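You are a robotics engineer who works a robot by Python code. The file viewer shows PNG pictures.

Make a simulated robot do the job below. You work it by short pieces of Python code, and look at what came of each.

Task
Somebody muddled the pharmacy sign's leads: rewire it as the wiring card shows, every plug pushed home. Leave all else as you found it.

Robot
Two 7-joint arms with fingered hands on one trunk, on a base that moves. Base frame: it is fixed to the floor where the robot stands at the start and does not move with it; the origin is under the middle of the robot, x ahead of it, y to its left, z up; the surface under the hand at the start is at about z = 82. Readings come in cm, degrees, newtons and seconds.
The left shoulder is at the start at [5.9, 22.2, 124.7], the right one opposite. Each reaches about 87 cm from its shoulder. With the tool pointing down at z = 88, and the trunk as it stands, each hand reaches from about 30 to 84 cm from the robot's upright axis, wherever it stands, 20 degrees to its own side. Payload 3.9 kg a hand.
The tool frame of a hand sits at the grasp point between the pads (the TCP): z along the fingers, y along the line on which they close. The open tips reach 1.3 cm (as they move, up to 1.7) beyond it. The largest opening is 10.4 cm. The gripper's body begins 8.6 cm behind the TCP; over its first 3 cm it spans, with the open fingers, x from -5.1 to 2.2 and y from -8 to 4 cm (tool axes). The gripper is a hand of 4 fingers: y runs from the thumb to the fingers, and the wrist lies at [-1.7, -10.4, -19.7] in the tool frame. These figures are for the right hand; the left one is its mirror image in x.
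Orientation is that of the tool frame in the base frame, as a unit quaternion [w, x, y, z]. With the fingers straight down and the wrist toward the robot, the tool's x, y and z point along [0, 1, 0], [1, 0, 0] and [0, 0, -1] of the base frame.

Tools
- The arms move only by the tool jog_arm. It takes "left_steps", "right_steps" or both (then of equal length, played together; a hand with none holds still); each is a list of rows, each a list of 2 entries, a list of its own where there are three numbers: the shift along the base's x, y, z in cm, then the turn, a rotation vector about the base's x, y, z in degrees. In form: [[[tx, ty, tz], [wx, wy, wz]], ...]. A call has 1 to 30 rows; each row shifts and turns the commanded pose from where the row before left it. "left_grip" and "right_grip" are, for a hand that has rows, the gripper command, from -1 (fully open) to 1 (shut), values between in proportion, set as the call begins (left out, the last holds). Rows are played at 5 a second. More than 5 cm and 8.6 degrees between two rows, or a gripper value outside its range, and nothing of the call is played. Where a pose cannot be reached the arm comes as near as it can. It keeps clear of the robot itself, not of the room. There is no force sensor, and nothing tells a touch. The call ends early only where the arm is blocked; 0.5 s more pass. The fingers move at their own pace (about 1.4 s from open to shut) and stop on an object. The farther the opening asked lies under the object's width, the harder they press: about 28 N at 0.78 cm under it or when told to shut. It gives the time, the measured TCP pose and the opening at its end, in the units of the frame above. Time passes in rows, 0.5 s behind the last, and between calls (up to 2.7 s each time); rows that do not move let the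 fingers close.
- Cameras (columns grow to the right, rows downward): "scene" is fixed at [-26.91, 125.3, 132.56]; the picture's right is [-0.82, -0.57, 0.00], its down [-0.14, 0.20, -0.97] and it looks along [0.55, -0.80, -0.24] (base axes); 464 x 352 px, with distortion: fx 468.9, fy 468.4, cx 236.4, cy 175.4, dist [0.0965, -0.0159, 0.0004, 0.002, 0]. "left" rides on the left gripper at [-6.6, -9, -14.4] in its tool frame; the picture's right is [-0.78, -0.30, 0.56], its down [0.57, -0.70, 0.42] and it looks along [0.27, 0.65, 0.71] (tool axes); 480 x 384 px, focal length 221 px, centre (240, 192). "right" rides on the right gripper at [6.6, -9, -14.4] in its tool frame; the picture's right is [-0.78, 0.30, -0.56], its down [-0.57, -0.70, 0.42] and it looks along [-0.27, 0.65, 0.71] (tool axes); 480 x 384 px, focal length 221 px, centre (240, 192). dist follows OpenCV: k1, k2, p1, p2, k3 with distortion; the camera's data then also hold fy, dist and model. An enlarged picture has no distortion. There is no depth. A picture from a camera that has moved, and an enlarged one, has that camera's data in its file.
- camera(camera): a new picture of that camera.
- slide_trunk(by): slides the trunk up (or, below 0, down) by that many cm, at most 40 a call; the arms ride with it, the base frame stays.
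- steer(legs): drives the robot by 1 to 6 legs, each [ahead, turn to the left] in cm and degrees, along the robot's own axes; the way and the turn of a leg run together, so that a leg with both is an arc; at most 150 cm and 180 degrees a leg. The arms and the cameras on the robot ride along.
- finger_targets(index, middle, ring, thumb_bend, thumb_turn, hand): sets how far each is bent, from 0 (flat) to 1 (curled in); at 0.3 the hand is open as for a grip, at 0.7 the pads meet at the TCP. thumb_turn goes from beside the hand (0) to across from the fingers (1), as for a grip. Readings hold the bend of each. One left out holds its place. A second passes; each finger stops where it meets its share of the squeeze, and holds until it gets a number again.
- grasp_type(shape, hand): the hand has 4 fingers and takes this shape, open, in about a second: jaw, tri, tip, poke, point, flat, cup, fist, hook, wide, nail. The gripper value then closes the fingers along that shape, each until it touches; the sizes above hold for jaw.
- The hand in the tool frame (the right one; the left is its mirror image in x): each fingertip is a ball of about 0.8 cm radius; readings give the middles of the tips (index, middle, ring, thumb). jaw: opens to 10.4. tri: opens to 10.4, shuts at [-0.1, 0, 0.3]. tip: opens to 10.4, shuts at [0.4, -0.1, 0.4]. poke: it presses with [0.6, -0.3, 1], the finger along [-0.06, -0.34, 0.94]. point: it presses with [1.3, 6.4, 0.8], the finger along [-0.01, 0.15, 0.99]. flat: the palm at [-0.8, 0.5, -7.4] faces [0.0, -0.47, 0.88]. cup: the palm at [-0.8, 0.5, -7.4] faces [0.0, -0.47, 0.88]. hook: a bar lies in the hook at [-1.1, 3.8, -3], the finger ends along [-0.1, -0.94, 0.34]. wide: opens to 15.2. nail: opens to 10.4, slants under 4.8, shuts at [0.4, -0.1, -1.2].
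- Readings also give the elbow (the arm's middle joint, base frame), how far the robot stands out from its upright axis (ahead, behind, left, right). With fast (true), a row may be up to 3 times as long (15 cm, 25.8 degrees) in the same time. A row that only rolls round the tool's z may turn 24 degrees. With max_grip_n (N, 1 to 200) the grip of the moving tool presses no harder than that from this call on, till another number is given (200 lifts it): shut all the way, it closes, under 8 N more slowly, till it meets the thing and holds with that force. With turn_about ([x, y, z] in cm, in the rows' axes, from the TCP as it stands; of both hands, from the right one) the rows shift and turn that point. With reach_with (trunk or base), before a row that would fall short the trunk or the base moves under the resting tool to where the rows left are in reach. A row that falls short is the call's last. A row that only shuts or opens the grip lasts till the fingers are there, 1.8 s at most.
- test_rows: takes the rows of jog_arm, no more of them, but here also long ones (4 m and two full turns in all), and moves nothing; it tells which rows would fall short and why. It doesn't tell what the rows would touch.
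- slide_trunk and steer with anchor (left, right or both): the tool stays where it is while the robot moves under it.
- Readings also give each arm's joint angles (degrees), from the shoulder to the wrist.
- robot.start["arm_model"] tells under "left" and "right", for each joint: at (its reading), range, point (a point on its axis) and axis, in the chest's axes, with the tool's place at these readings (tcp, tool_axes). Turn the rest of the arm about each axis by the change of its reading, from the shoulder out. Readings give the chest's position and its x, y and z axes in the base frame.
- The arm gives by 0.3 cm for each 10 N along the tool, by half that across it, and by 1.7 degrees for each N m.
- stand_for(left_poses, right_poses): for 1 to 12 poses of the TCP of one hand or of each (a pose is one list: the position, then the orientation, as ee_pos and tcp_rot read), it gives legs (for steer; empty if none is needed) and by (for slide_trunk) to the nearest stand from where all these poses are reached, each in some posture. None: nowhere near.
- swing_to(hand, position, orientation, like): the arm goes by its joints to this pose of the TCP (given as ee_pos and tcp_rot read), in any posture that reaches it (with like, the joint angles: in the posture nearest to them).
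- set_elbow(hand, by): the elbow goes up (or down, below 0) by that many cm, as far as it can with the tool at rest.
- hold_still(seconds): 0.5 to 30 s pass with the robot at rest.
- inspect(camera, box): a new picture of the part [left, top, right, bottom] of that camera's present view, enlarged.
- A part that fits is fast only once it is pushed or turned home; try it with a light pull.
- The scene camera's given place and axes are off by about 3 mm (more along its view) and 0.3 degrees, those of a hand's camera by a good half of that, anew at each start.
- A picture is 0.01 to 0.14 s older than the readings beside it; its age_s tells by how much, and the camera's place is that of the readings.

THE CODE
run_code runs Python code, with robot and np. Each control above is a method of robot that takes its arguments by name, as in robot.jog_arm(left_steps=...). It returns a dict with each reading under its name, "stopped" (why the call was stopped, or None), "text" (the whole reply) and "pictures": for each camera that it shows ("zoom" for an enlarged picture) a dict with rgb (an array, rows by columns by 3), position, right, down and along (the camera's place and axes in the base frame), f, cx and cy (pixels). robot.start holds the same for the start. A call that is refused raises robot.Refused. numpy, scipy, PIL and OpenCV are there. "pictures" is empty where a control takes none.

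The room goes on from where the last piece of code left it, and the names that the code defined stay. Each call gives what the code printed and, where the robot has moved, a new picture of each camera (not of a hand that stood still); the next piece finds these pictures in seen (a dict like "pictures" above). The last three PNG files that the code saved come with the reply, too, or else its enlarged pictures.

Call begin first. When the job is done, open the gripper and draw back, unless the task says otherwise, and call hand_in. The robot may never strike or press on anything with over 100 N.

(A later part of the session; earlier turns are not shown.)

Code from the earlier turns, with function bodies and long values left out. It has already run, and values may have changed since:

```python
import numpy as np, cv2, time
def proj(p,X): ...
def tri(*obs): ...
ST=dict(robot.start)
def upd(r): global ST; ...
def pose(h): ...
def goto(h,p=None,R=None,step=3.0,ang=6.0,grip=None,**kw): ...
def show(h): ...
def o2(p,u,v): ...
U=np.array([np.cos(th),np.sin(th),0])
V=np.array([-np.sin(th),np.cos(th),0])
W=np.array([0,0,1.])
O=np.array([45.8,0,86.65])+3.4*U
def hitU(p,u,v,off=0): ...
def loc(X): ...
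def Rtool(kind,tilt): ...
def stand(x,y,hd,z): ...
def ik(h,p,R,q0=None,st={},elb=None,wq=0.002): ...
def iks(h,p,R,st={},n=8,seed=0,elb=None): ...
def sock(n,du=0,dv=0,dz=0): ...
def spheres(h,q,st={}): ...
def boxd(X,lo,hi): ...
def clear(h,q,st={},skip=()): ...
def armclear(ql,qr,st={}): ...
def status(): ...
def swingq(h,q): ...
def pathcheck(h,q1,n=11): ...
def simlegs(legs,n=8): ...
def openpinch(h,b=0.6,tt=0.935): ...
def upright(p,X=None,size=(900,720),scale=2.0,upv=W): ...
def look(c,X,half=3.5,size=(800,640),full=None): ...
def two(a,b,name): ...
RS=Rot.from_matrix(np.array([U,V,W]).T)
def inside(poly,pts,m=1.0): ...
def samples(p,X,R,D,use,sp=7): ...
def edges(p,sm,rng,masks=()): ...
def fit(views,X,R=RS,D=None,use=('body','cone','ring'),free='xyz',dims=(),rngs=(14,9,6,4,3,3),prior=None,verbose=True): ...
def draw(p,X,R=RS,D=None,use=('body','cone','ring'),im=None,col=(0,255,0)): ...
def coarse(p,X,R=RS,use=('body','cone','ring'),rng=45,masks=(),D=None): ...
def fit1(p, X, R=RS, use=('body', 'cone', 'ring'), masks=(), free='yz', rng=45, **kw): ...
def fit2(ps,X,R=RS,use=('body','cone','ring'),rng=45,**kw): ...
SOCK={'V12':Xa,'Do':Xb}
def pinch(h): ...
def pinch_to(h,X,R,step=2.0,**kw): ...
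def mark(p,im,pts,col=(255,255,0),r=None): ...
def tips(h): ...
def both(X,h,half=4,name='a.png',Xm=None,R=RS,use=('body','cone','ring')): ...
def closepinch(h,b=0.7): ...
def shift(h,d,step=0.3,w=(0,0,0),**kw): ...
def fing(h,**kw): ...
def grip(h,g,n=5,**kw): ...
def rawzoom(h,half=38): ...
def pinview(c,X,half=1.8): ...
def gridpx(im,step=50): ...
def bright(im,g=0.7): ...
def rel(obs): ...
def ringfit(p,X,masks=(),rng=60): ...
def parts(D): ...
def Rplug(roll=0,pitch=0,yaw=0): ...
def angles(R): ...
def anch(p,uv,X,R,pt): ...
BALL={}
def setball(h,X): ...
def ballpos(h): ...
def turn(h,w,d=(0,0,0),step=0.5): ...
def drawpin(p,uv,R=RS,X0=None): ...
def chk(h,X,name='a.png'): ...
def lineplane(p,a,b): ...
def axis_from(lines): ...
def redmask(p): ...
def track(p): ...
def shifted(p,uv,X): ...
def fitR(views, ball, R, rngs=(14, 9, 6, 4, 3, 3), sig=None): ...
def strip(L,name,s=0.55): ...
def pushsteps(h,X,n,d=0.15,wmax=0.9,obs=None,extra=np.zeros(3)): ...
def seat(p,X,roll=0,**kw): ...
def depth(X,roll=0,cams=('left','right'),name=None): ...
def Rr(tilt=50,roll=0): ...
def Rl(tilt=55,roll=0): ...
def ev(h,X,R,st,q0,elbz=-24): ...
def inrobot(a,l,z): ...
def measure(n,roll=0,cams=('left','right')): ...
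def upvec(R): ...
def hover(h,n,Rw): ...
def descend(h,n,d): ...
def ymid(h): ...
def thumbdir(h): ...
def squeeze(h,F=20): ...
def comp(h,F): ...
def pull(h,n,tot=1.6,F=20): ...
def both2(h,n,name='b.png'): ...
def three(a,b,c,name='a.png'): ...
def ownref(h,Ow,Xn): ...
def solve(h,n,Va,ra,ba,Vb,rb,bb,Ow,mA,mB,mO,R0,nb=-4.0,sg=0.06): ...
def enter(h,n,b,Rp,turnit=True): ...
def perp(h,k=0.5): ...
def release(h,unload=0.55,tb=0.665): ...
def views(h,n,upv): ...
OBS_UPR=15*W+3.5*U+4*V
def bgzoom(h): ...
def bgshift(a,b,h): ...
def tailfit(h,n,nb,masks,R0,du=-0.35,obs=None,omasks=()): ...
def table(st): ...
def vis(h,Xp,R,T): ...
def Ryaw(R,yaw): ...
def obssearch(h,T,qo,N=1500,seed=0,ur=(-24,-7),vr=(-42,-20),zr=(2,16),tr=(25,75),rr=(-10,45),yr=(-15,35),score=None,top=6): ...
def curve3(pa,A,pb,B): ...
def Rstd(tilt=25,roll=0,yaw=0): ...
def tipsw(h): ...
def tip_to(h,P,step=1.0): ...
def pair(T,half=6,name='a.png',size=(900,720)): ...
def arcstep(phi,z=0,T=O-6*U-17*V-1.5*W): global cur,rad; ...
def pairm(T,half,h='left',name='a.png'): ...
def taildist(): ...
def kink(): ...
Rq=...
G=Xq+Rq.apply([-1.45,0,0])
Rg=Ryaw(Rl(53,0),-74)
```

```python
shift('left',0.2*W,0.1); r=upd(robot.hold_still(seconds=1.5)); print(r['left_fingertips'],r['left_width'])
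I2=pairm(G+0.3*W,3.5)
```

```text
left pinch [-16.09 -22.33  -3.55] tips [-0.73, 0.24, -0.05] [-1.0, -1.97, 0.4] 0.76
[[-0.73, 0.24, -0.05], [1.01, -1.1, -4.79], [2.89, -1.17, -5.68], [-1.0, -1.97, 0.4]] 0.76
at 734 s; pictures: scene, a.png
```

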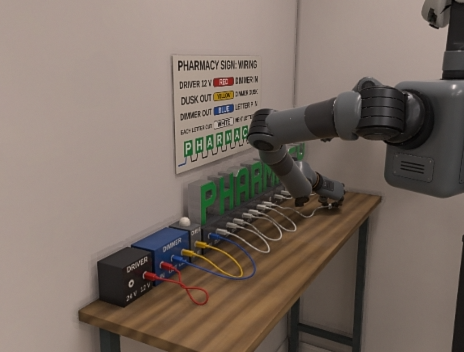

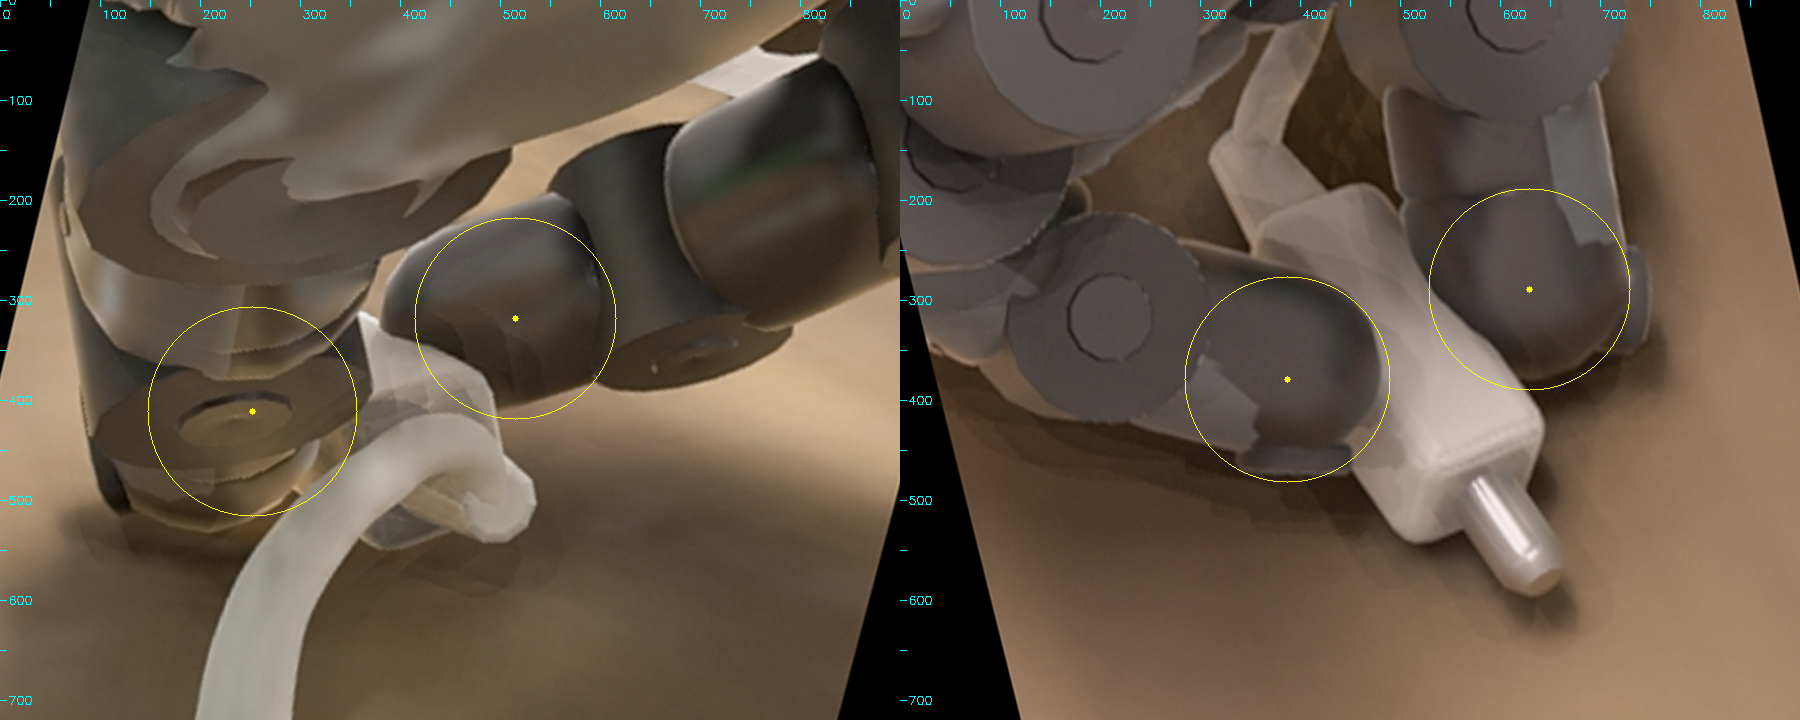

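```python
shift('left',-0.12*W,0.1)
fing('left',index=0.62,thumb_bend=0.62)
dirx=Ryaw(RS,-78).apply([1,0,0])
setball('left',tipsw('left')[3])
turn('left',4*dirx,0.75*thumbdir('left')+0.05*W,0.2)
fing('left',thumb_bend=0.67); I1=pairm(G+0.3*W,3.5,name='b.png')
```

```text
left pinch [-16.09 -22.33  -3.55] tips [-0.73, 0.24, -0.05] [-1.0, -1.97, 0.4] 0.76
{'index': 0.62, 'thumb_bend': 0.62} [0.62, 0.95, 0.97, 0.64, 0.95] [-0.81, 1.76, 0.42] [-0.84, -1.8, 0.32] 2.1 pinch [-16.05 -22.23  -3.58]
ball in tool [-0.84 -1.8   0.32]
left ball [-14.29 -21.78  -3.44] [-0.75, 1.79, 0.38] [-0.88, -1.8, 0.48] 2.11
{'thumb_bend': 0.67} [0.62, 0.95, 0.97, 0.67, 0.95] [-0.82, 1.91, 0.29] [-0.91, -1.42, 0.31] 1.78 pinch [-15.23 -22.18  -3.58]
at 739 s; pictures: scene, left, b.png
```

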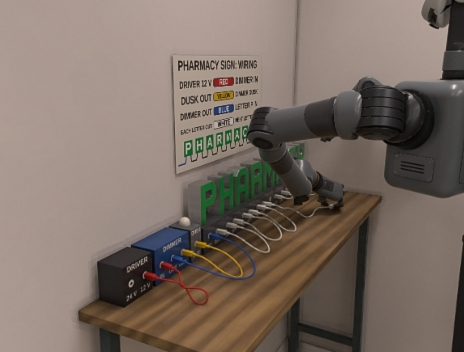

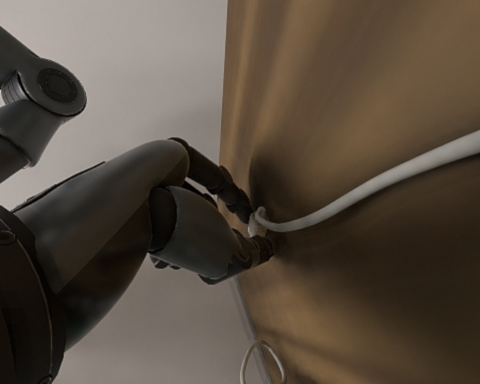

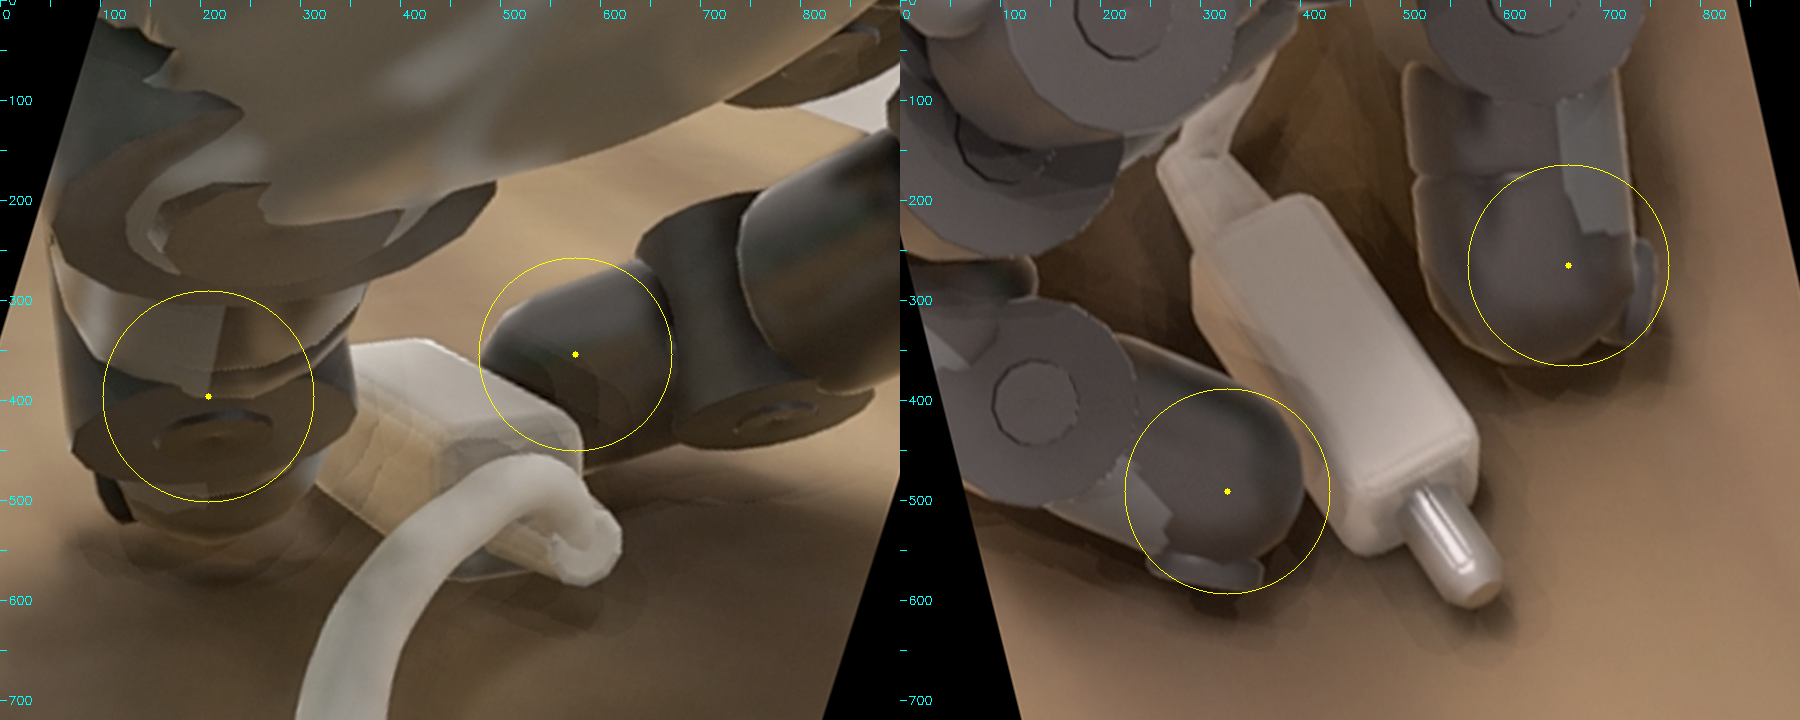

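```python
shift('left',-0.5*dirx-0.12*thumbdir('left')-0.05*W,0.15)
fing('left',thumb_bend=0.695,index=0.66)
fing('left',index=0.85,thumb_bend=0.9); I2=pairm(G+0.3*W,3.5)
```

```text
left pinch [-15.45 -21.7   -3.64] tips [-0.82, 1.91, 0.29] [-0.91, -1.42, 0.31] 1.74
{'thumb_bend': 0.695, 'index': 0.66} [0.65, 0.95, 0.97, 0.67, 0.96] [-0.81, 1.4, 0.4] [-0.82, -1.04, 0.26] 1.0 pinch [-15.53 -21.5   -3.66]
{'index': 0.85, 'thumb_bend': 0.9} [0.61, 0.95, 0.97, 0.72, 0.96] [-0.85, 1.88, 0.44] [-0.97, -0.3, 0.07] 0.75 pinch [-15.34 -21.58  -3.56]
at 743 s; pictures: scene, left, a.png
```

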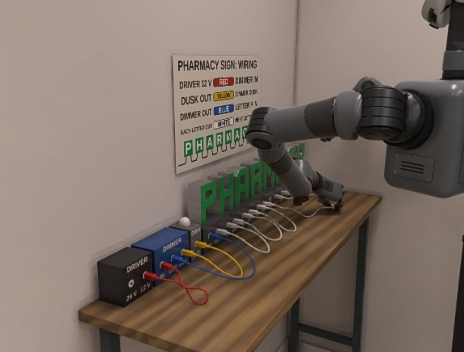

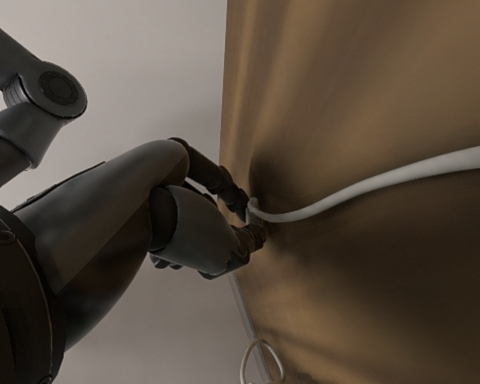

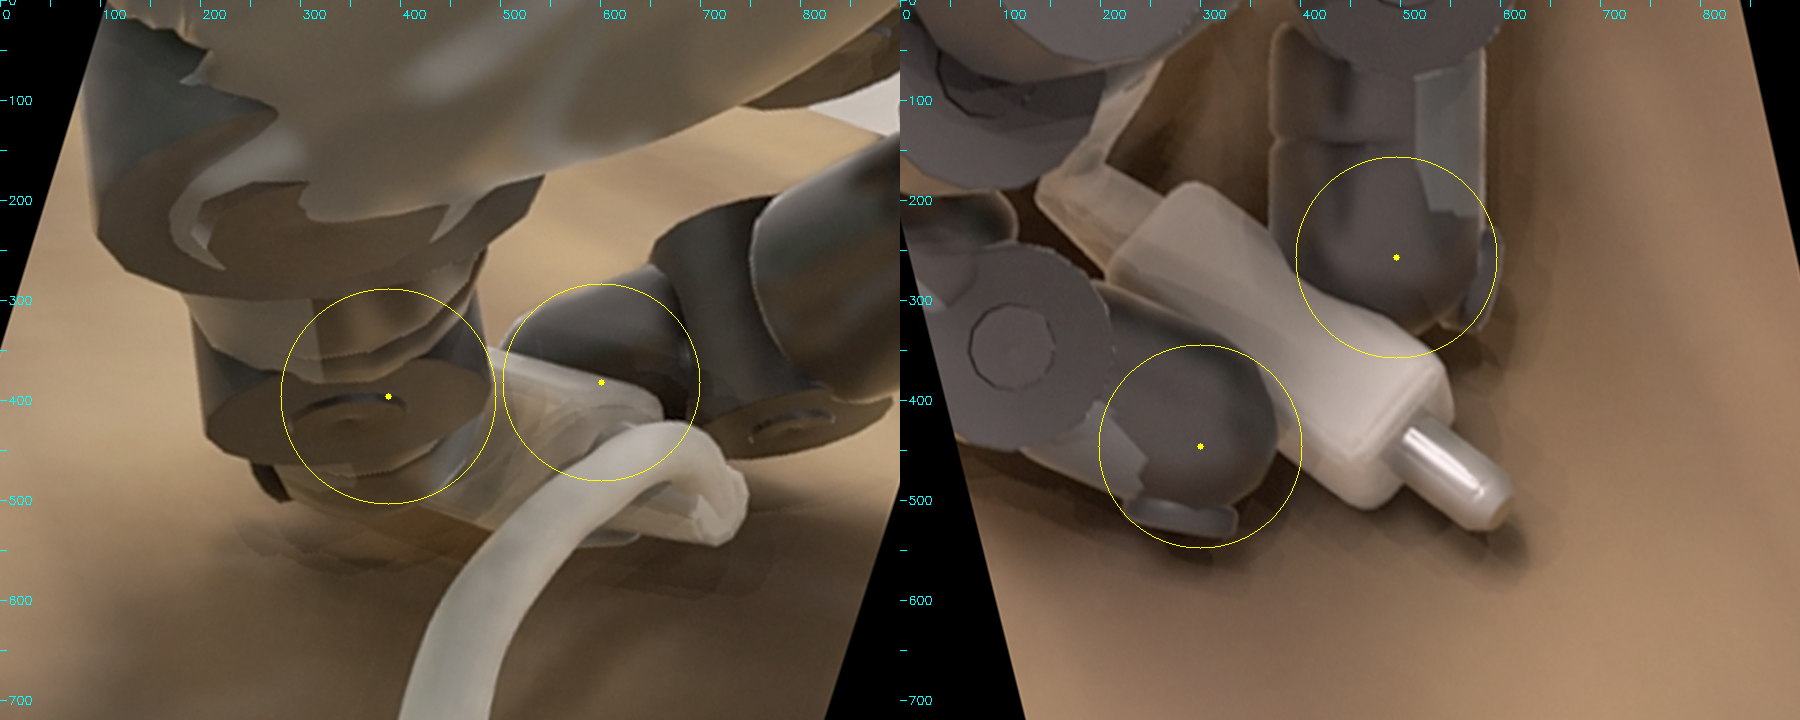

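```python
shift('left',2.5*W,0.6); r=upd(robot.hold_still(seconds=1.0)); print(r['left_fingertips'],r['left_width'])
T=(tipsw('left')[0]+tipsw('left')[3])/2
A_,B_=pairm(T,3.5)
```

```text
left pinch [-15.52 -21.63  -1.25] tips [-0.86, 2.02, 0.49] [-0.82, -0.22, -0.01] 0.72
[[-0.86, 2.02, 0.49], [1.01, -1.1, -4.79], [2.89, -1.17, -5.68], [-0.82, -0.22, -0.01]] 0.72
at 745 s; pictures: scene, left, a.png
```

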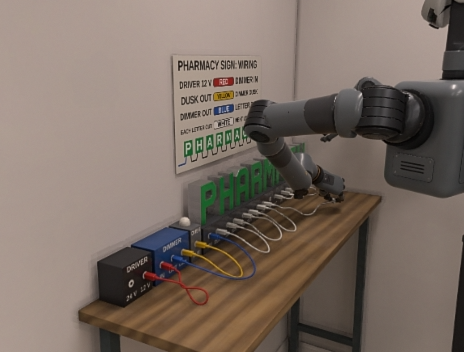

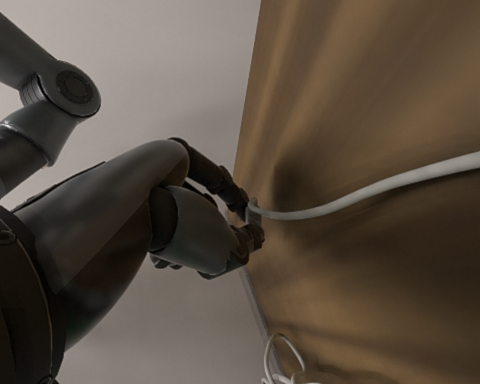

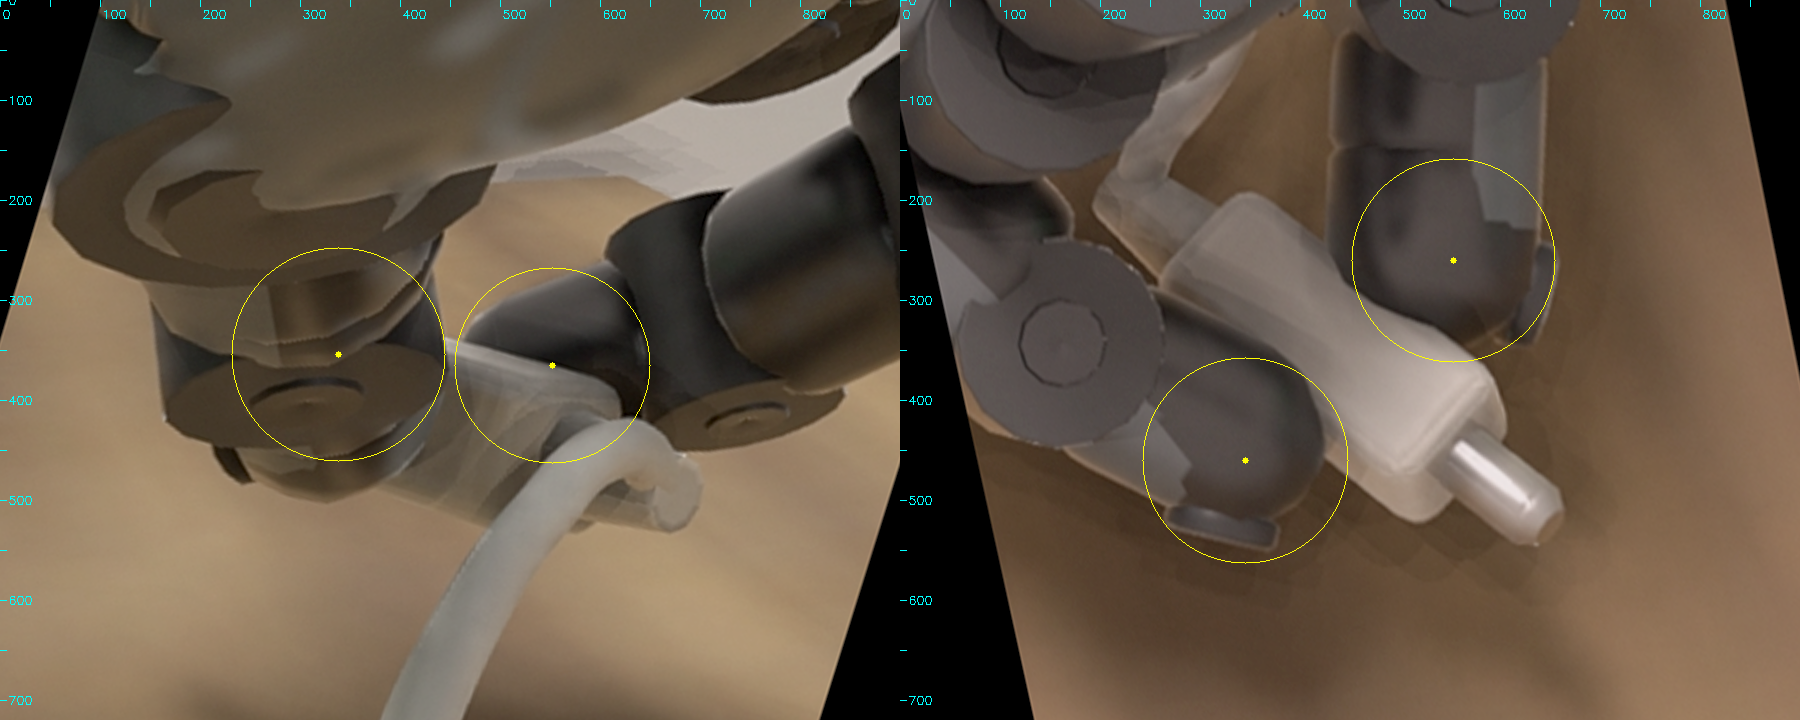

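```python
mA_=[[(0,0),(900,0),(900,460),(640,460),(610,380),(445,330),(420,440),(370,490),(0,500)],[(360,720),(480,490),(600,410),(690,450),(640,495),(560,530),(480,720)]]
mB_=[[(0,0),(380,0),(270,180),(200,170),(0,330)],[(0,230),(260,275),(420,380),(430,470),(380,560),(0,560)],[(420,0),(680,0),(680,360),(540,345),(430,275)]]
res_=[]
for roll in (0,15):
    Rq=Rplug(roll,0,-58); Xq=T+Rq.apply([1.35,0,-0.3])
    Yb,_=tri((B_,632,512),(A_,*proj(A_,Xq+Rq.apply([0.85,0,0])))); Xq=Yb-Rq.apply([0.85,0,0])
    Xq,Rq,_=fit([(A_,mA_),(B_,mB_)],Xq,Rq,use=('body','cone','pin'),free='xyzrpw',rngs=(25,18,12,8,5,3,3)); print(angles(Rq), Rq.inv().apply(T-Xq)); res_.append((Xq,Rq))
Xq,Rq=res_[1]
two(draw(A_,Xq,Rq,use=('body','cone','pin'),im=bright(A_['rgb'])),draw(B_,Xq,Rq,use=('body','cone','pin'),im=bright(B_['rgb'])),'a.png')
```

```text
fit loc [-16.42 -22.61  -1.8 ] rot [ 10.4  -4.5 -61. ] n 147 med 0.5 {}
{'yaw': np.float64(-61.0), 'pitch_down': np.float64(1.4)} [-0.9  -0.06  0.47]
fit loc [-16.48 -22.77  -1.55] rot [ 10.5  -6.1 -61.4] n 115 med 0.48 {}
{'yaw': np.float64(-61.6), 'pitch_down': np.float64(0.1)} [-1.    0.01  0.21]
at 745 s; pictures: a.png
```

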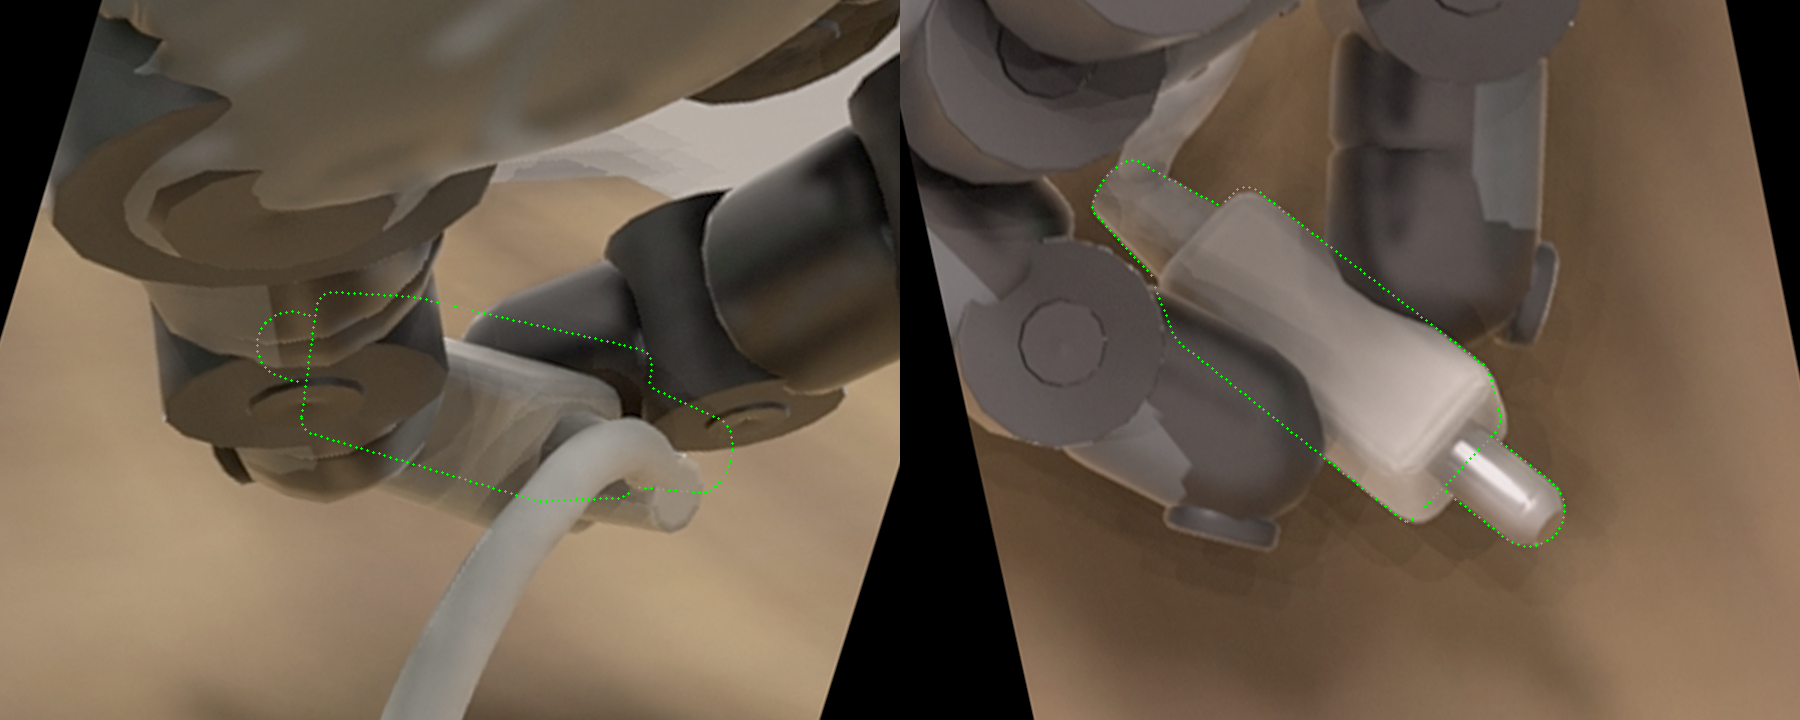

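```python
Xq,Rq=res_[0]; setball('left',Xq+Rq.apply([0.85,0,0])); p_,R_=pose('left'); RIN=R_.inv()*Rq
Rt_=Rplug(1,0,0)*RIN.inv(); print('tool z',RS.inv().apply(Rt_.apply([0,0,1])),'y',RS.inv().apply(Rt_.apply([0,1,0])))
def ball_to(h,P,R,step=1.0): return goto(h,np.array(P)-R.apply(BALL[h]),R,step=step,ang=5)
shift('left',4*W,1.0)
ball_to('left',O-13*U-14*V+3*W,Ryaw(Rt_,-30),1.0); status()
X=SOCK['Mi']
ball_to('left',X-6*U+1.5*W,Rt_,1.0); status(); show('left')
pinch_to('right',O-8*U-30*V+12*W,Rr(52,20),step=2)
pinch_to('right',sock('Mi',-7.5,-19,6),Rr(50,2),step=2); status()
```

```text
ball in tool [-0.26  0.4   1.88]
tool z [ 0.8  -0.24 -0.55] y [-0.22 -0.97  0.09]
left pinch [-15.67 -21.48   2.54] tips [-0.86, 2.02, 0.49] [-0.82, -0.22, -0.01] 0.72
clear L (7.7, 'table', 'tips') R (5.9, 'side', 'cam') arms (16.8, 'curl', 'knuck')
clear L (5.6, 'table', 'tips') R (5.9, 'side', 'cam') arms (20.5, 'knuck', 'knuck')
left [43.01 -7.14 89.09] axes [[0.557, 0.005, 0.83], [-0.128, -0.987, 0.092], [0.82, -0.158, -0.549]] w 0.74 j [19.0, 43.7, -58.0, 117.0, -16.8, -36.6, -1.8] elb [19.97, 39.45, 99.36]
clear L (5.6, 'table', 'tips') R (6.5, 'rail', 'tips') arms (10.6, 'knuck', 'knuck')
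at 754 s; pictures: scene, right, left
```

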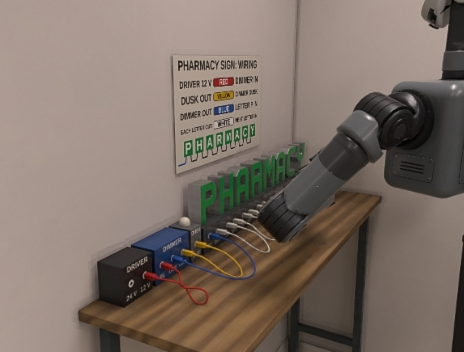

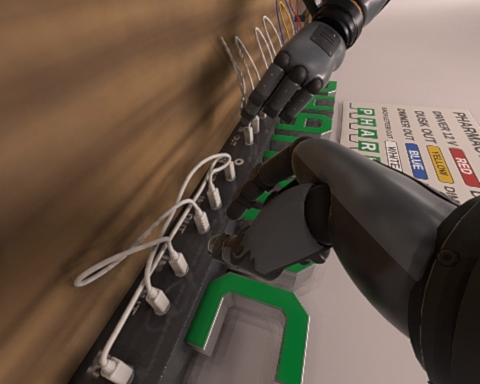

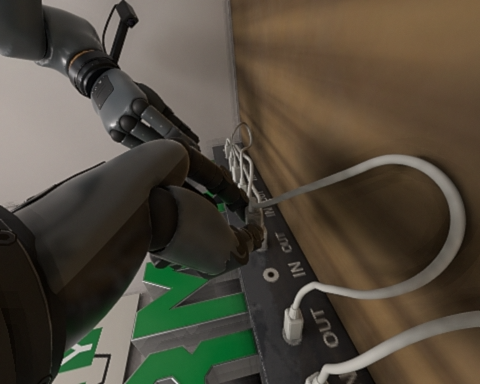

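```python
shift('left',X-2.6*U+1.0*W-ballpos('left'),0.8)
shift('left',X-1.3*U-ballpos('left'),0.4); status()
upd(robot.hold_still(seconds=1.0))
Va,Vb,Ow=views('left','Mi',OBS_UPR)
```

```text
left pinch [-3.5  -6.78  1.14] tips [-0.86, 2.02, 0.49] [-0.82, -0.22, -0.01] 0.74
left pinch [-1.95 -6.67  0.06] tips [-0.86, 2.02, 0.49] [-0.82, -0.22, -0.01] 0.74
clear L (1.1, 'rail', 'tips') R (6.5, 'rail', 'tips') arms (11.4, 'knuck', 'knuck')
right pinch [ -4.18 -22.94  21.16] tips [0.96, 2.0, 0.48] [0.91, -1.56, 0.34] 1.97
clear L (1.2, 'rail', 'tips') R (8.2, 'letters', 'tips') arms (16.8, 'knuck', 'tips')
right pinch [ -7.71 -26.93   6.14] tips [0.96, 2.0, 0.48] [0.91, -1.56, 0.34] 1.97
at 762 s; pictures: scene, right, left, a.png
```

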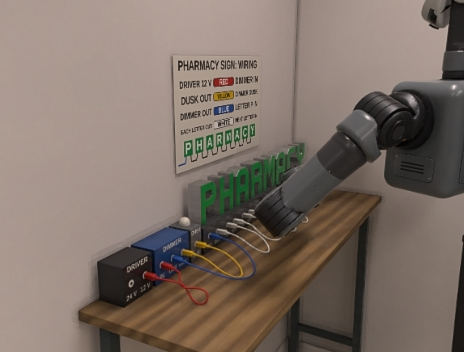

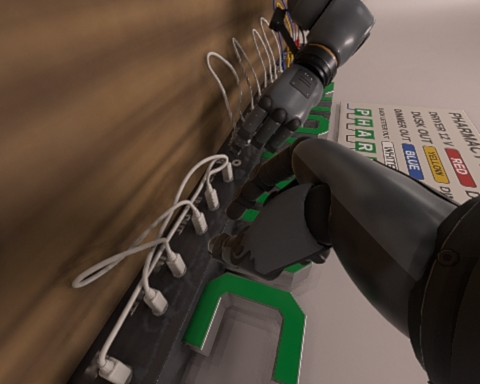

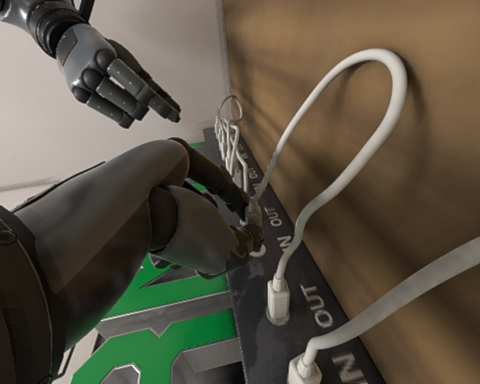

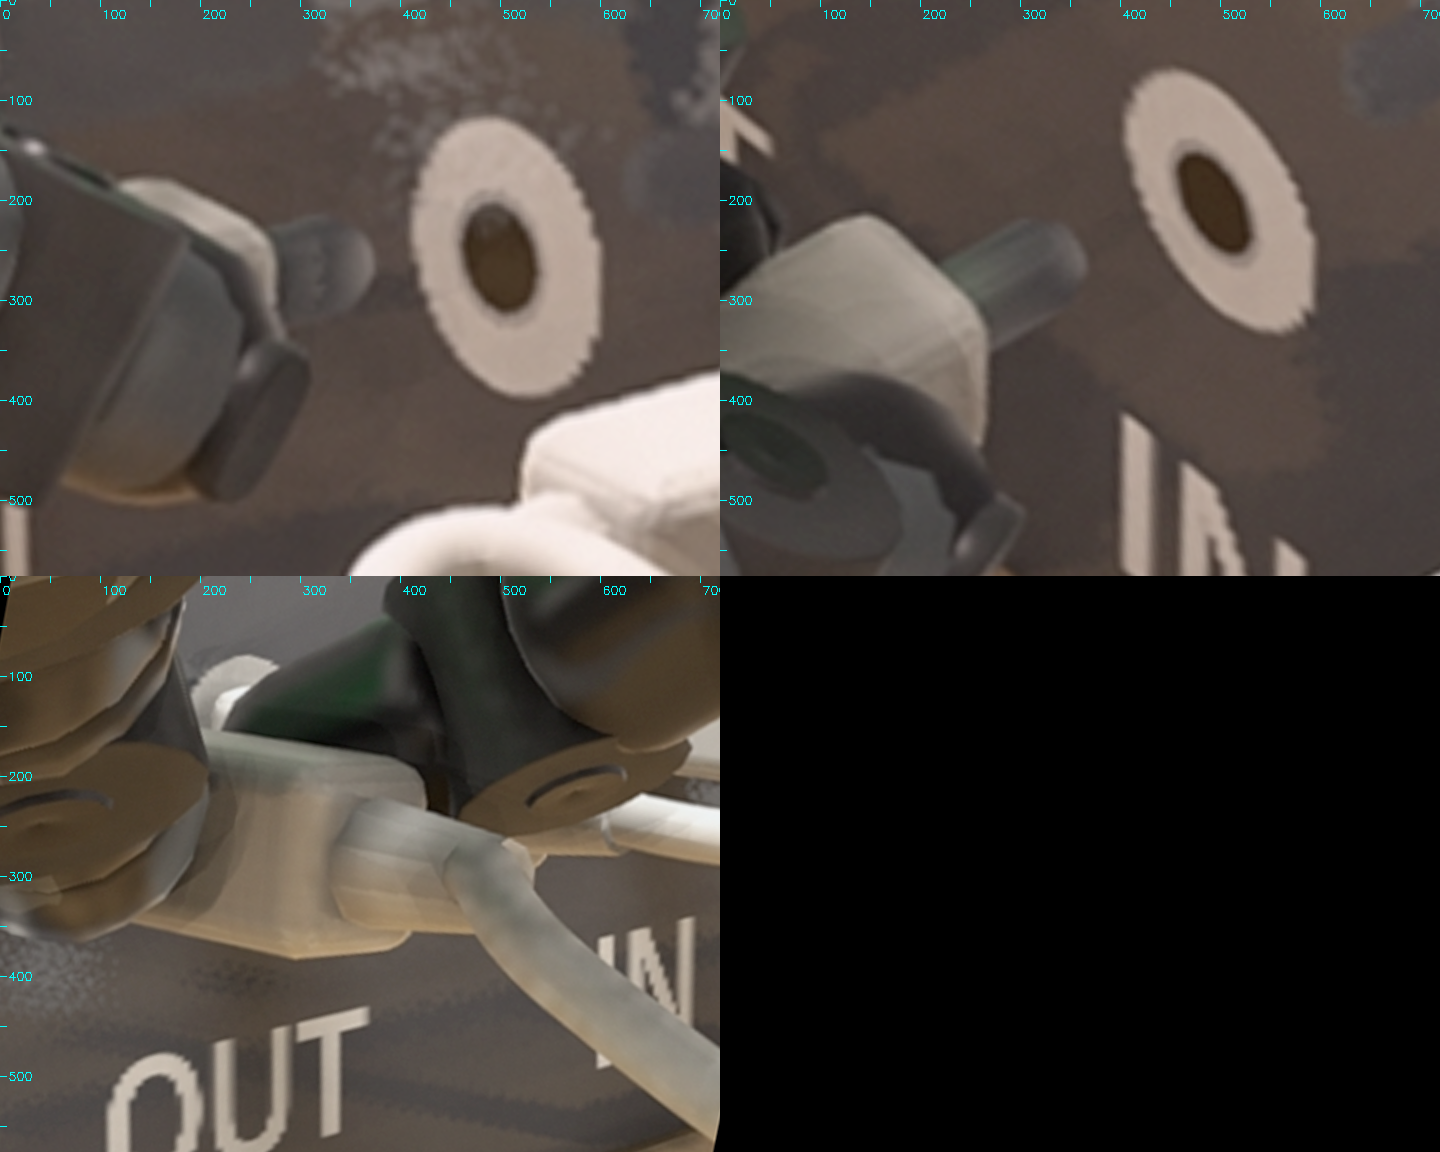

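```python
mA=[[(0,120),(125,185),(215,235),(262,300),(320,350),(300,576),(0,576)]]
mB=[[(0,60),(70,140),(62,250),(0,300)],[(0,360),(170,365),(262,445),(320,520),(300,576),(0,576)]]
mO=[[(0,0),(215,0),(215,200),(190,310),(130,350),(0,400)],[(440,275),(500,250),(720,200),(720,576),(470,370)]]
O2=dict(Ow); O2['position']=Ow['position']-0.12*V-0.06*W-0.03*U
b,Rp=solve('left','Mi',Va,(507,257.5),(324,266),Vb,(500,201),(321,264),O2,mA,mB,mO,Rplug(3,0,0),nb=0,sg=0.12)
print(RS.inv().apply(b-SOCK['Mi']-0.2*U))
```

```text
res [0.014, 0.014]
ball-ring [-1.26  0.07  0.19]
ball moved [ 0.    0.01 -0.03] {'yaw': np.float64(1.7), 'pitch_down': np.float64(0.9)} roll 6.2 shifts [[-0.01, -0.0], [0.01, 0.0], [-0.07, 0.07]] med 0.6
[-1.26  0.08  0.16]
at 762 s; pictures: a.png
```

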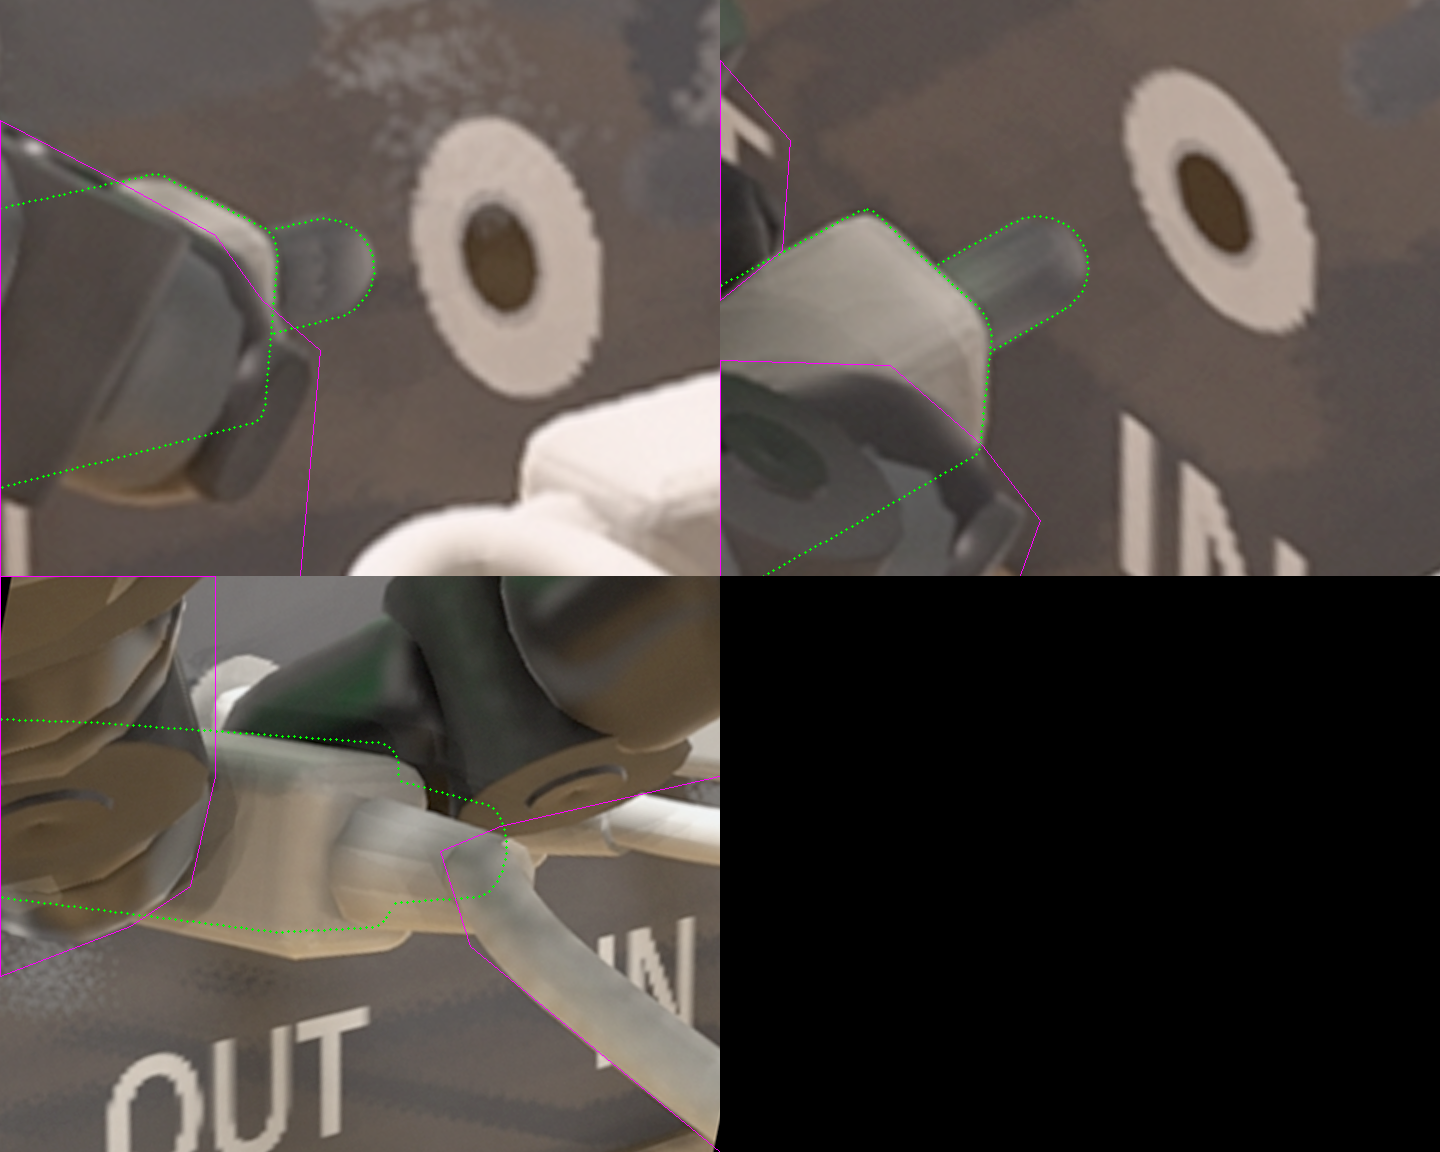

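```python
b,Rp=solve('left','Mi',Va,(507,257.5),(324,266),Vb,(500,201),(321,264),O2,mA,mB,mO,Rplug(5,-2.5,4.5),nb=0,sg=0.12)
print(RS.inv().apply(b-SOCK['Mi']-0.2*U))
```

```text
res [0.014, 0.014]
ball-ring [-1.26  0.07  0.19]
ball moved [ 0.02 -0.04  0.03] {'yaw': np.float64(-0.8), 'pitch_down': np.float64(-2.4)} roll 1.3 shifts [[0.0, -0.0], [0.01, -0.0], [0.17, 0.07]] med 0.51
[-1.23  0.03  0.22]
at 762 s; pictures: a.png
```

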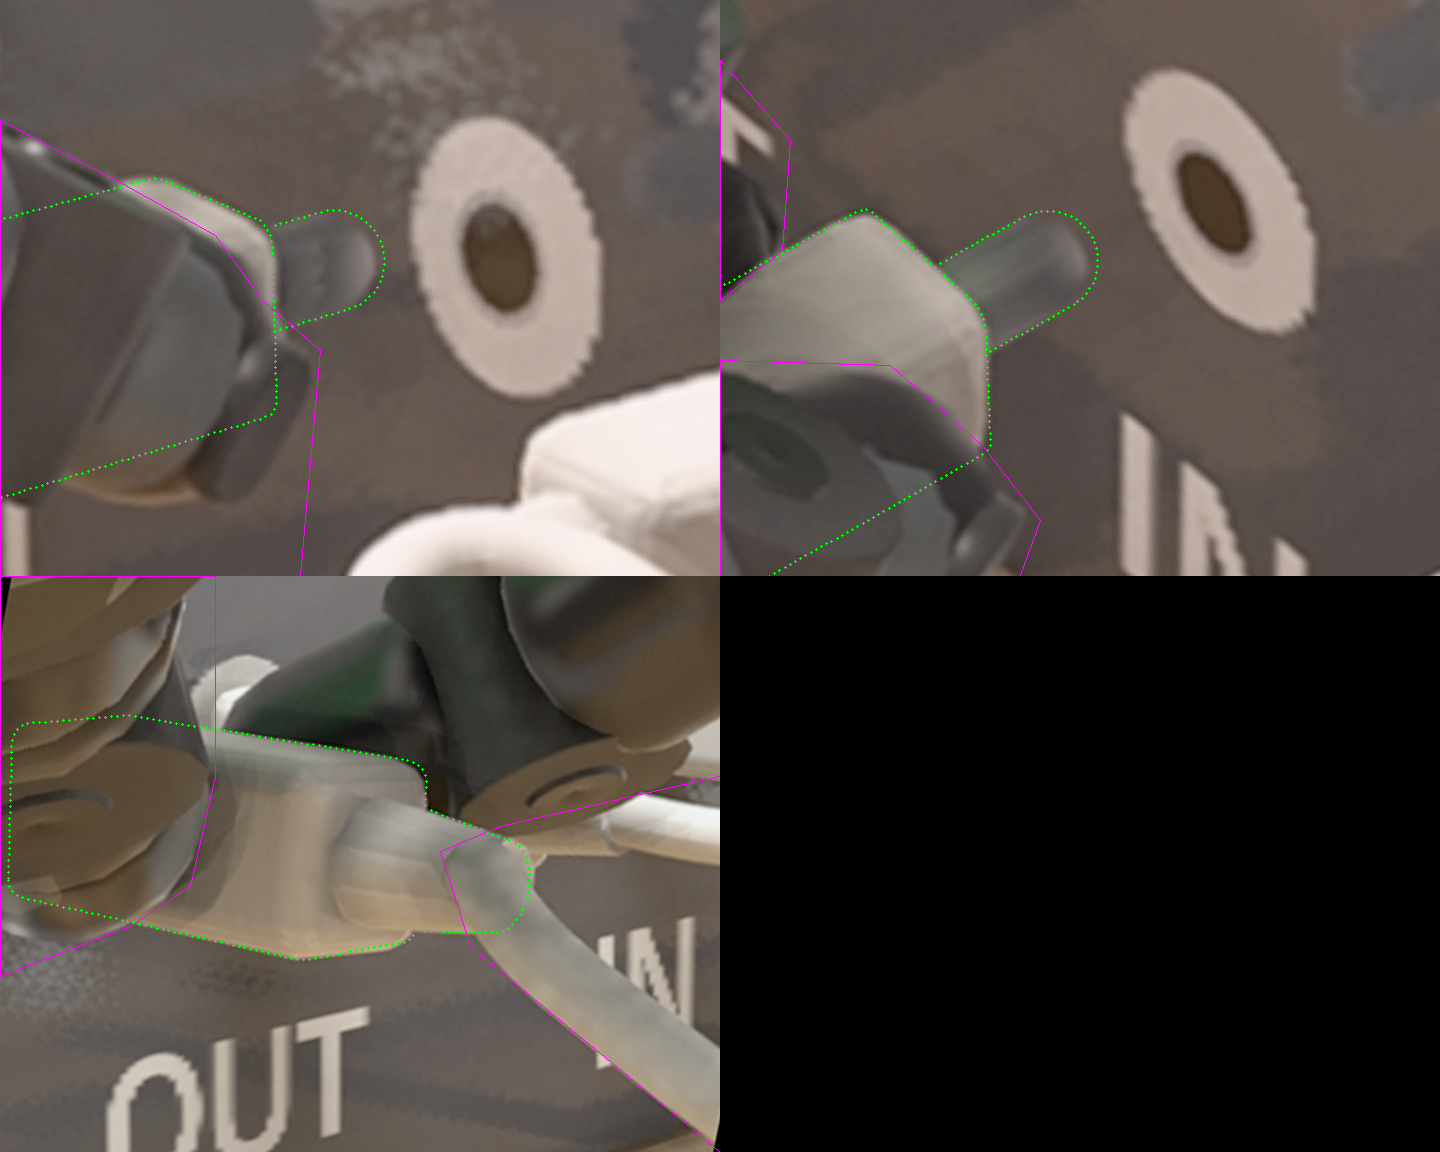

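```python
b=SOCK['Mi']+0.2*U+RS.apply([-1.25,0.06,0.2])
enter('left','Mi',b,Rplug(0,-2,0.3))
upd(robot.hold_still(seconds=1.0))
Va,Vb,Ow=views('left','Mi',OBS_UPR)
```

```text
ball in tool [-0.06  0.25  1.82]
left ball [-0.03 -7.83 -0.  ] [-0.86, 2.02, 0.49] [-0.82, -0.22, -0.01] 0.74
right pinch [ -4.28 -23.    20.95] tips [0.96, 2.0, 0.48] [0.91, -1.56, 0.34] 1.97
clear L (0.4, 'rail', 'tips') R (8.2, 'letters', 'tips') arms (16.5, 'knuck', 'tips')
right pinch [ -7.48 -26.98   6.1 ] tips [0.96, 2.0, 0.48] [0.91, -1.56, 0.34] 1.97
at 769 s; pictures: scene, left, a.png
```

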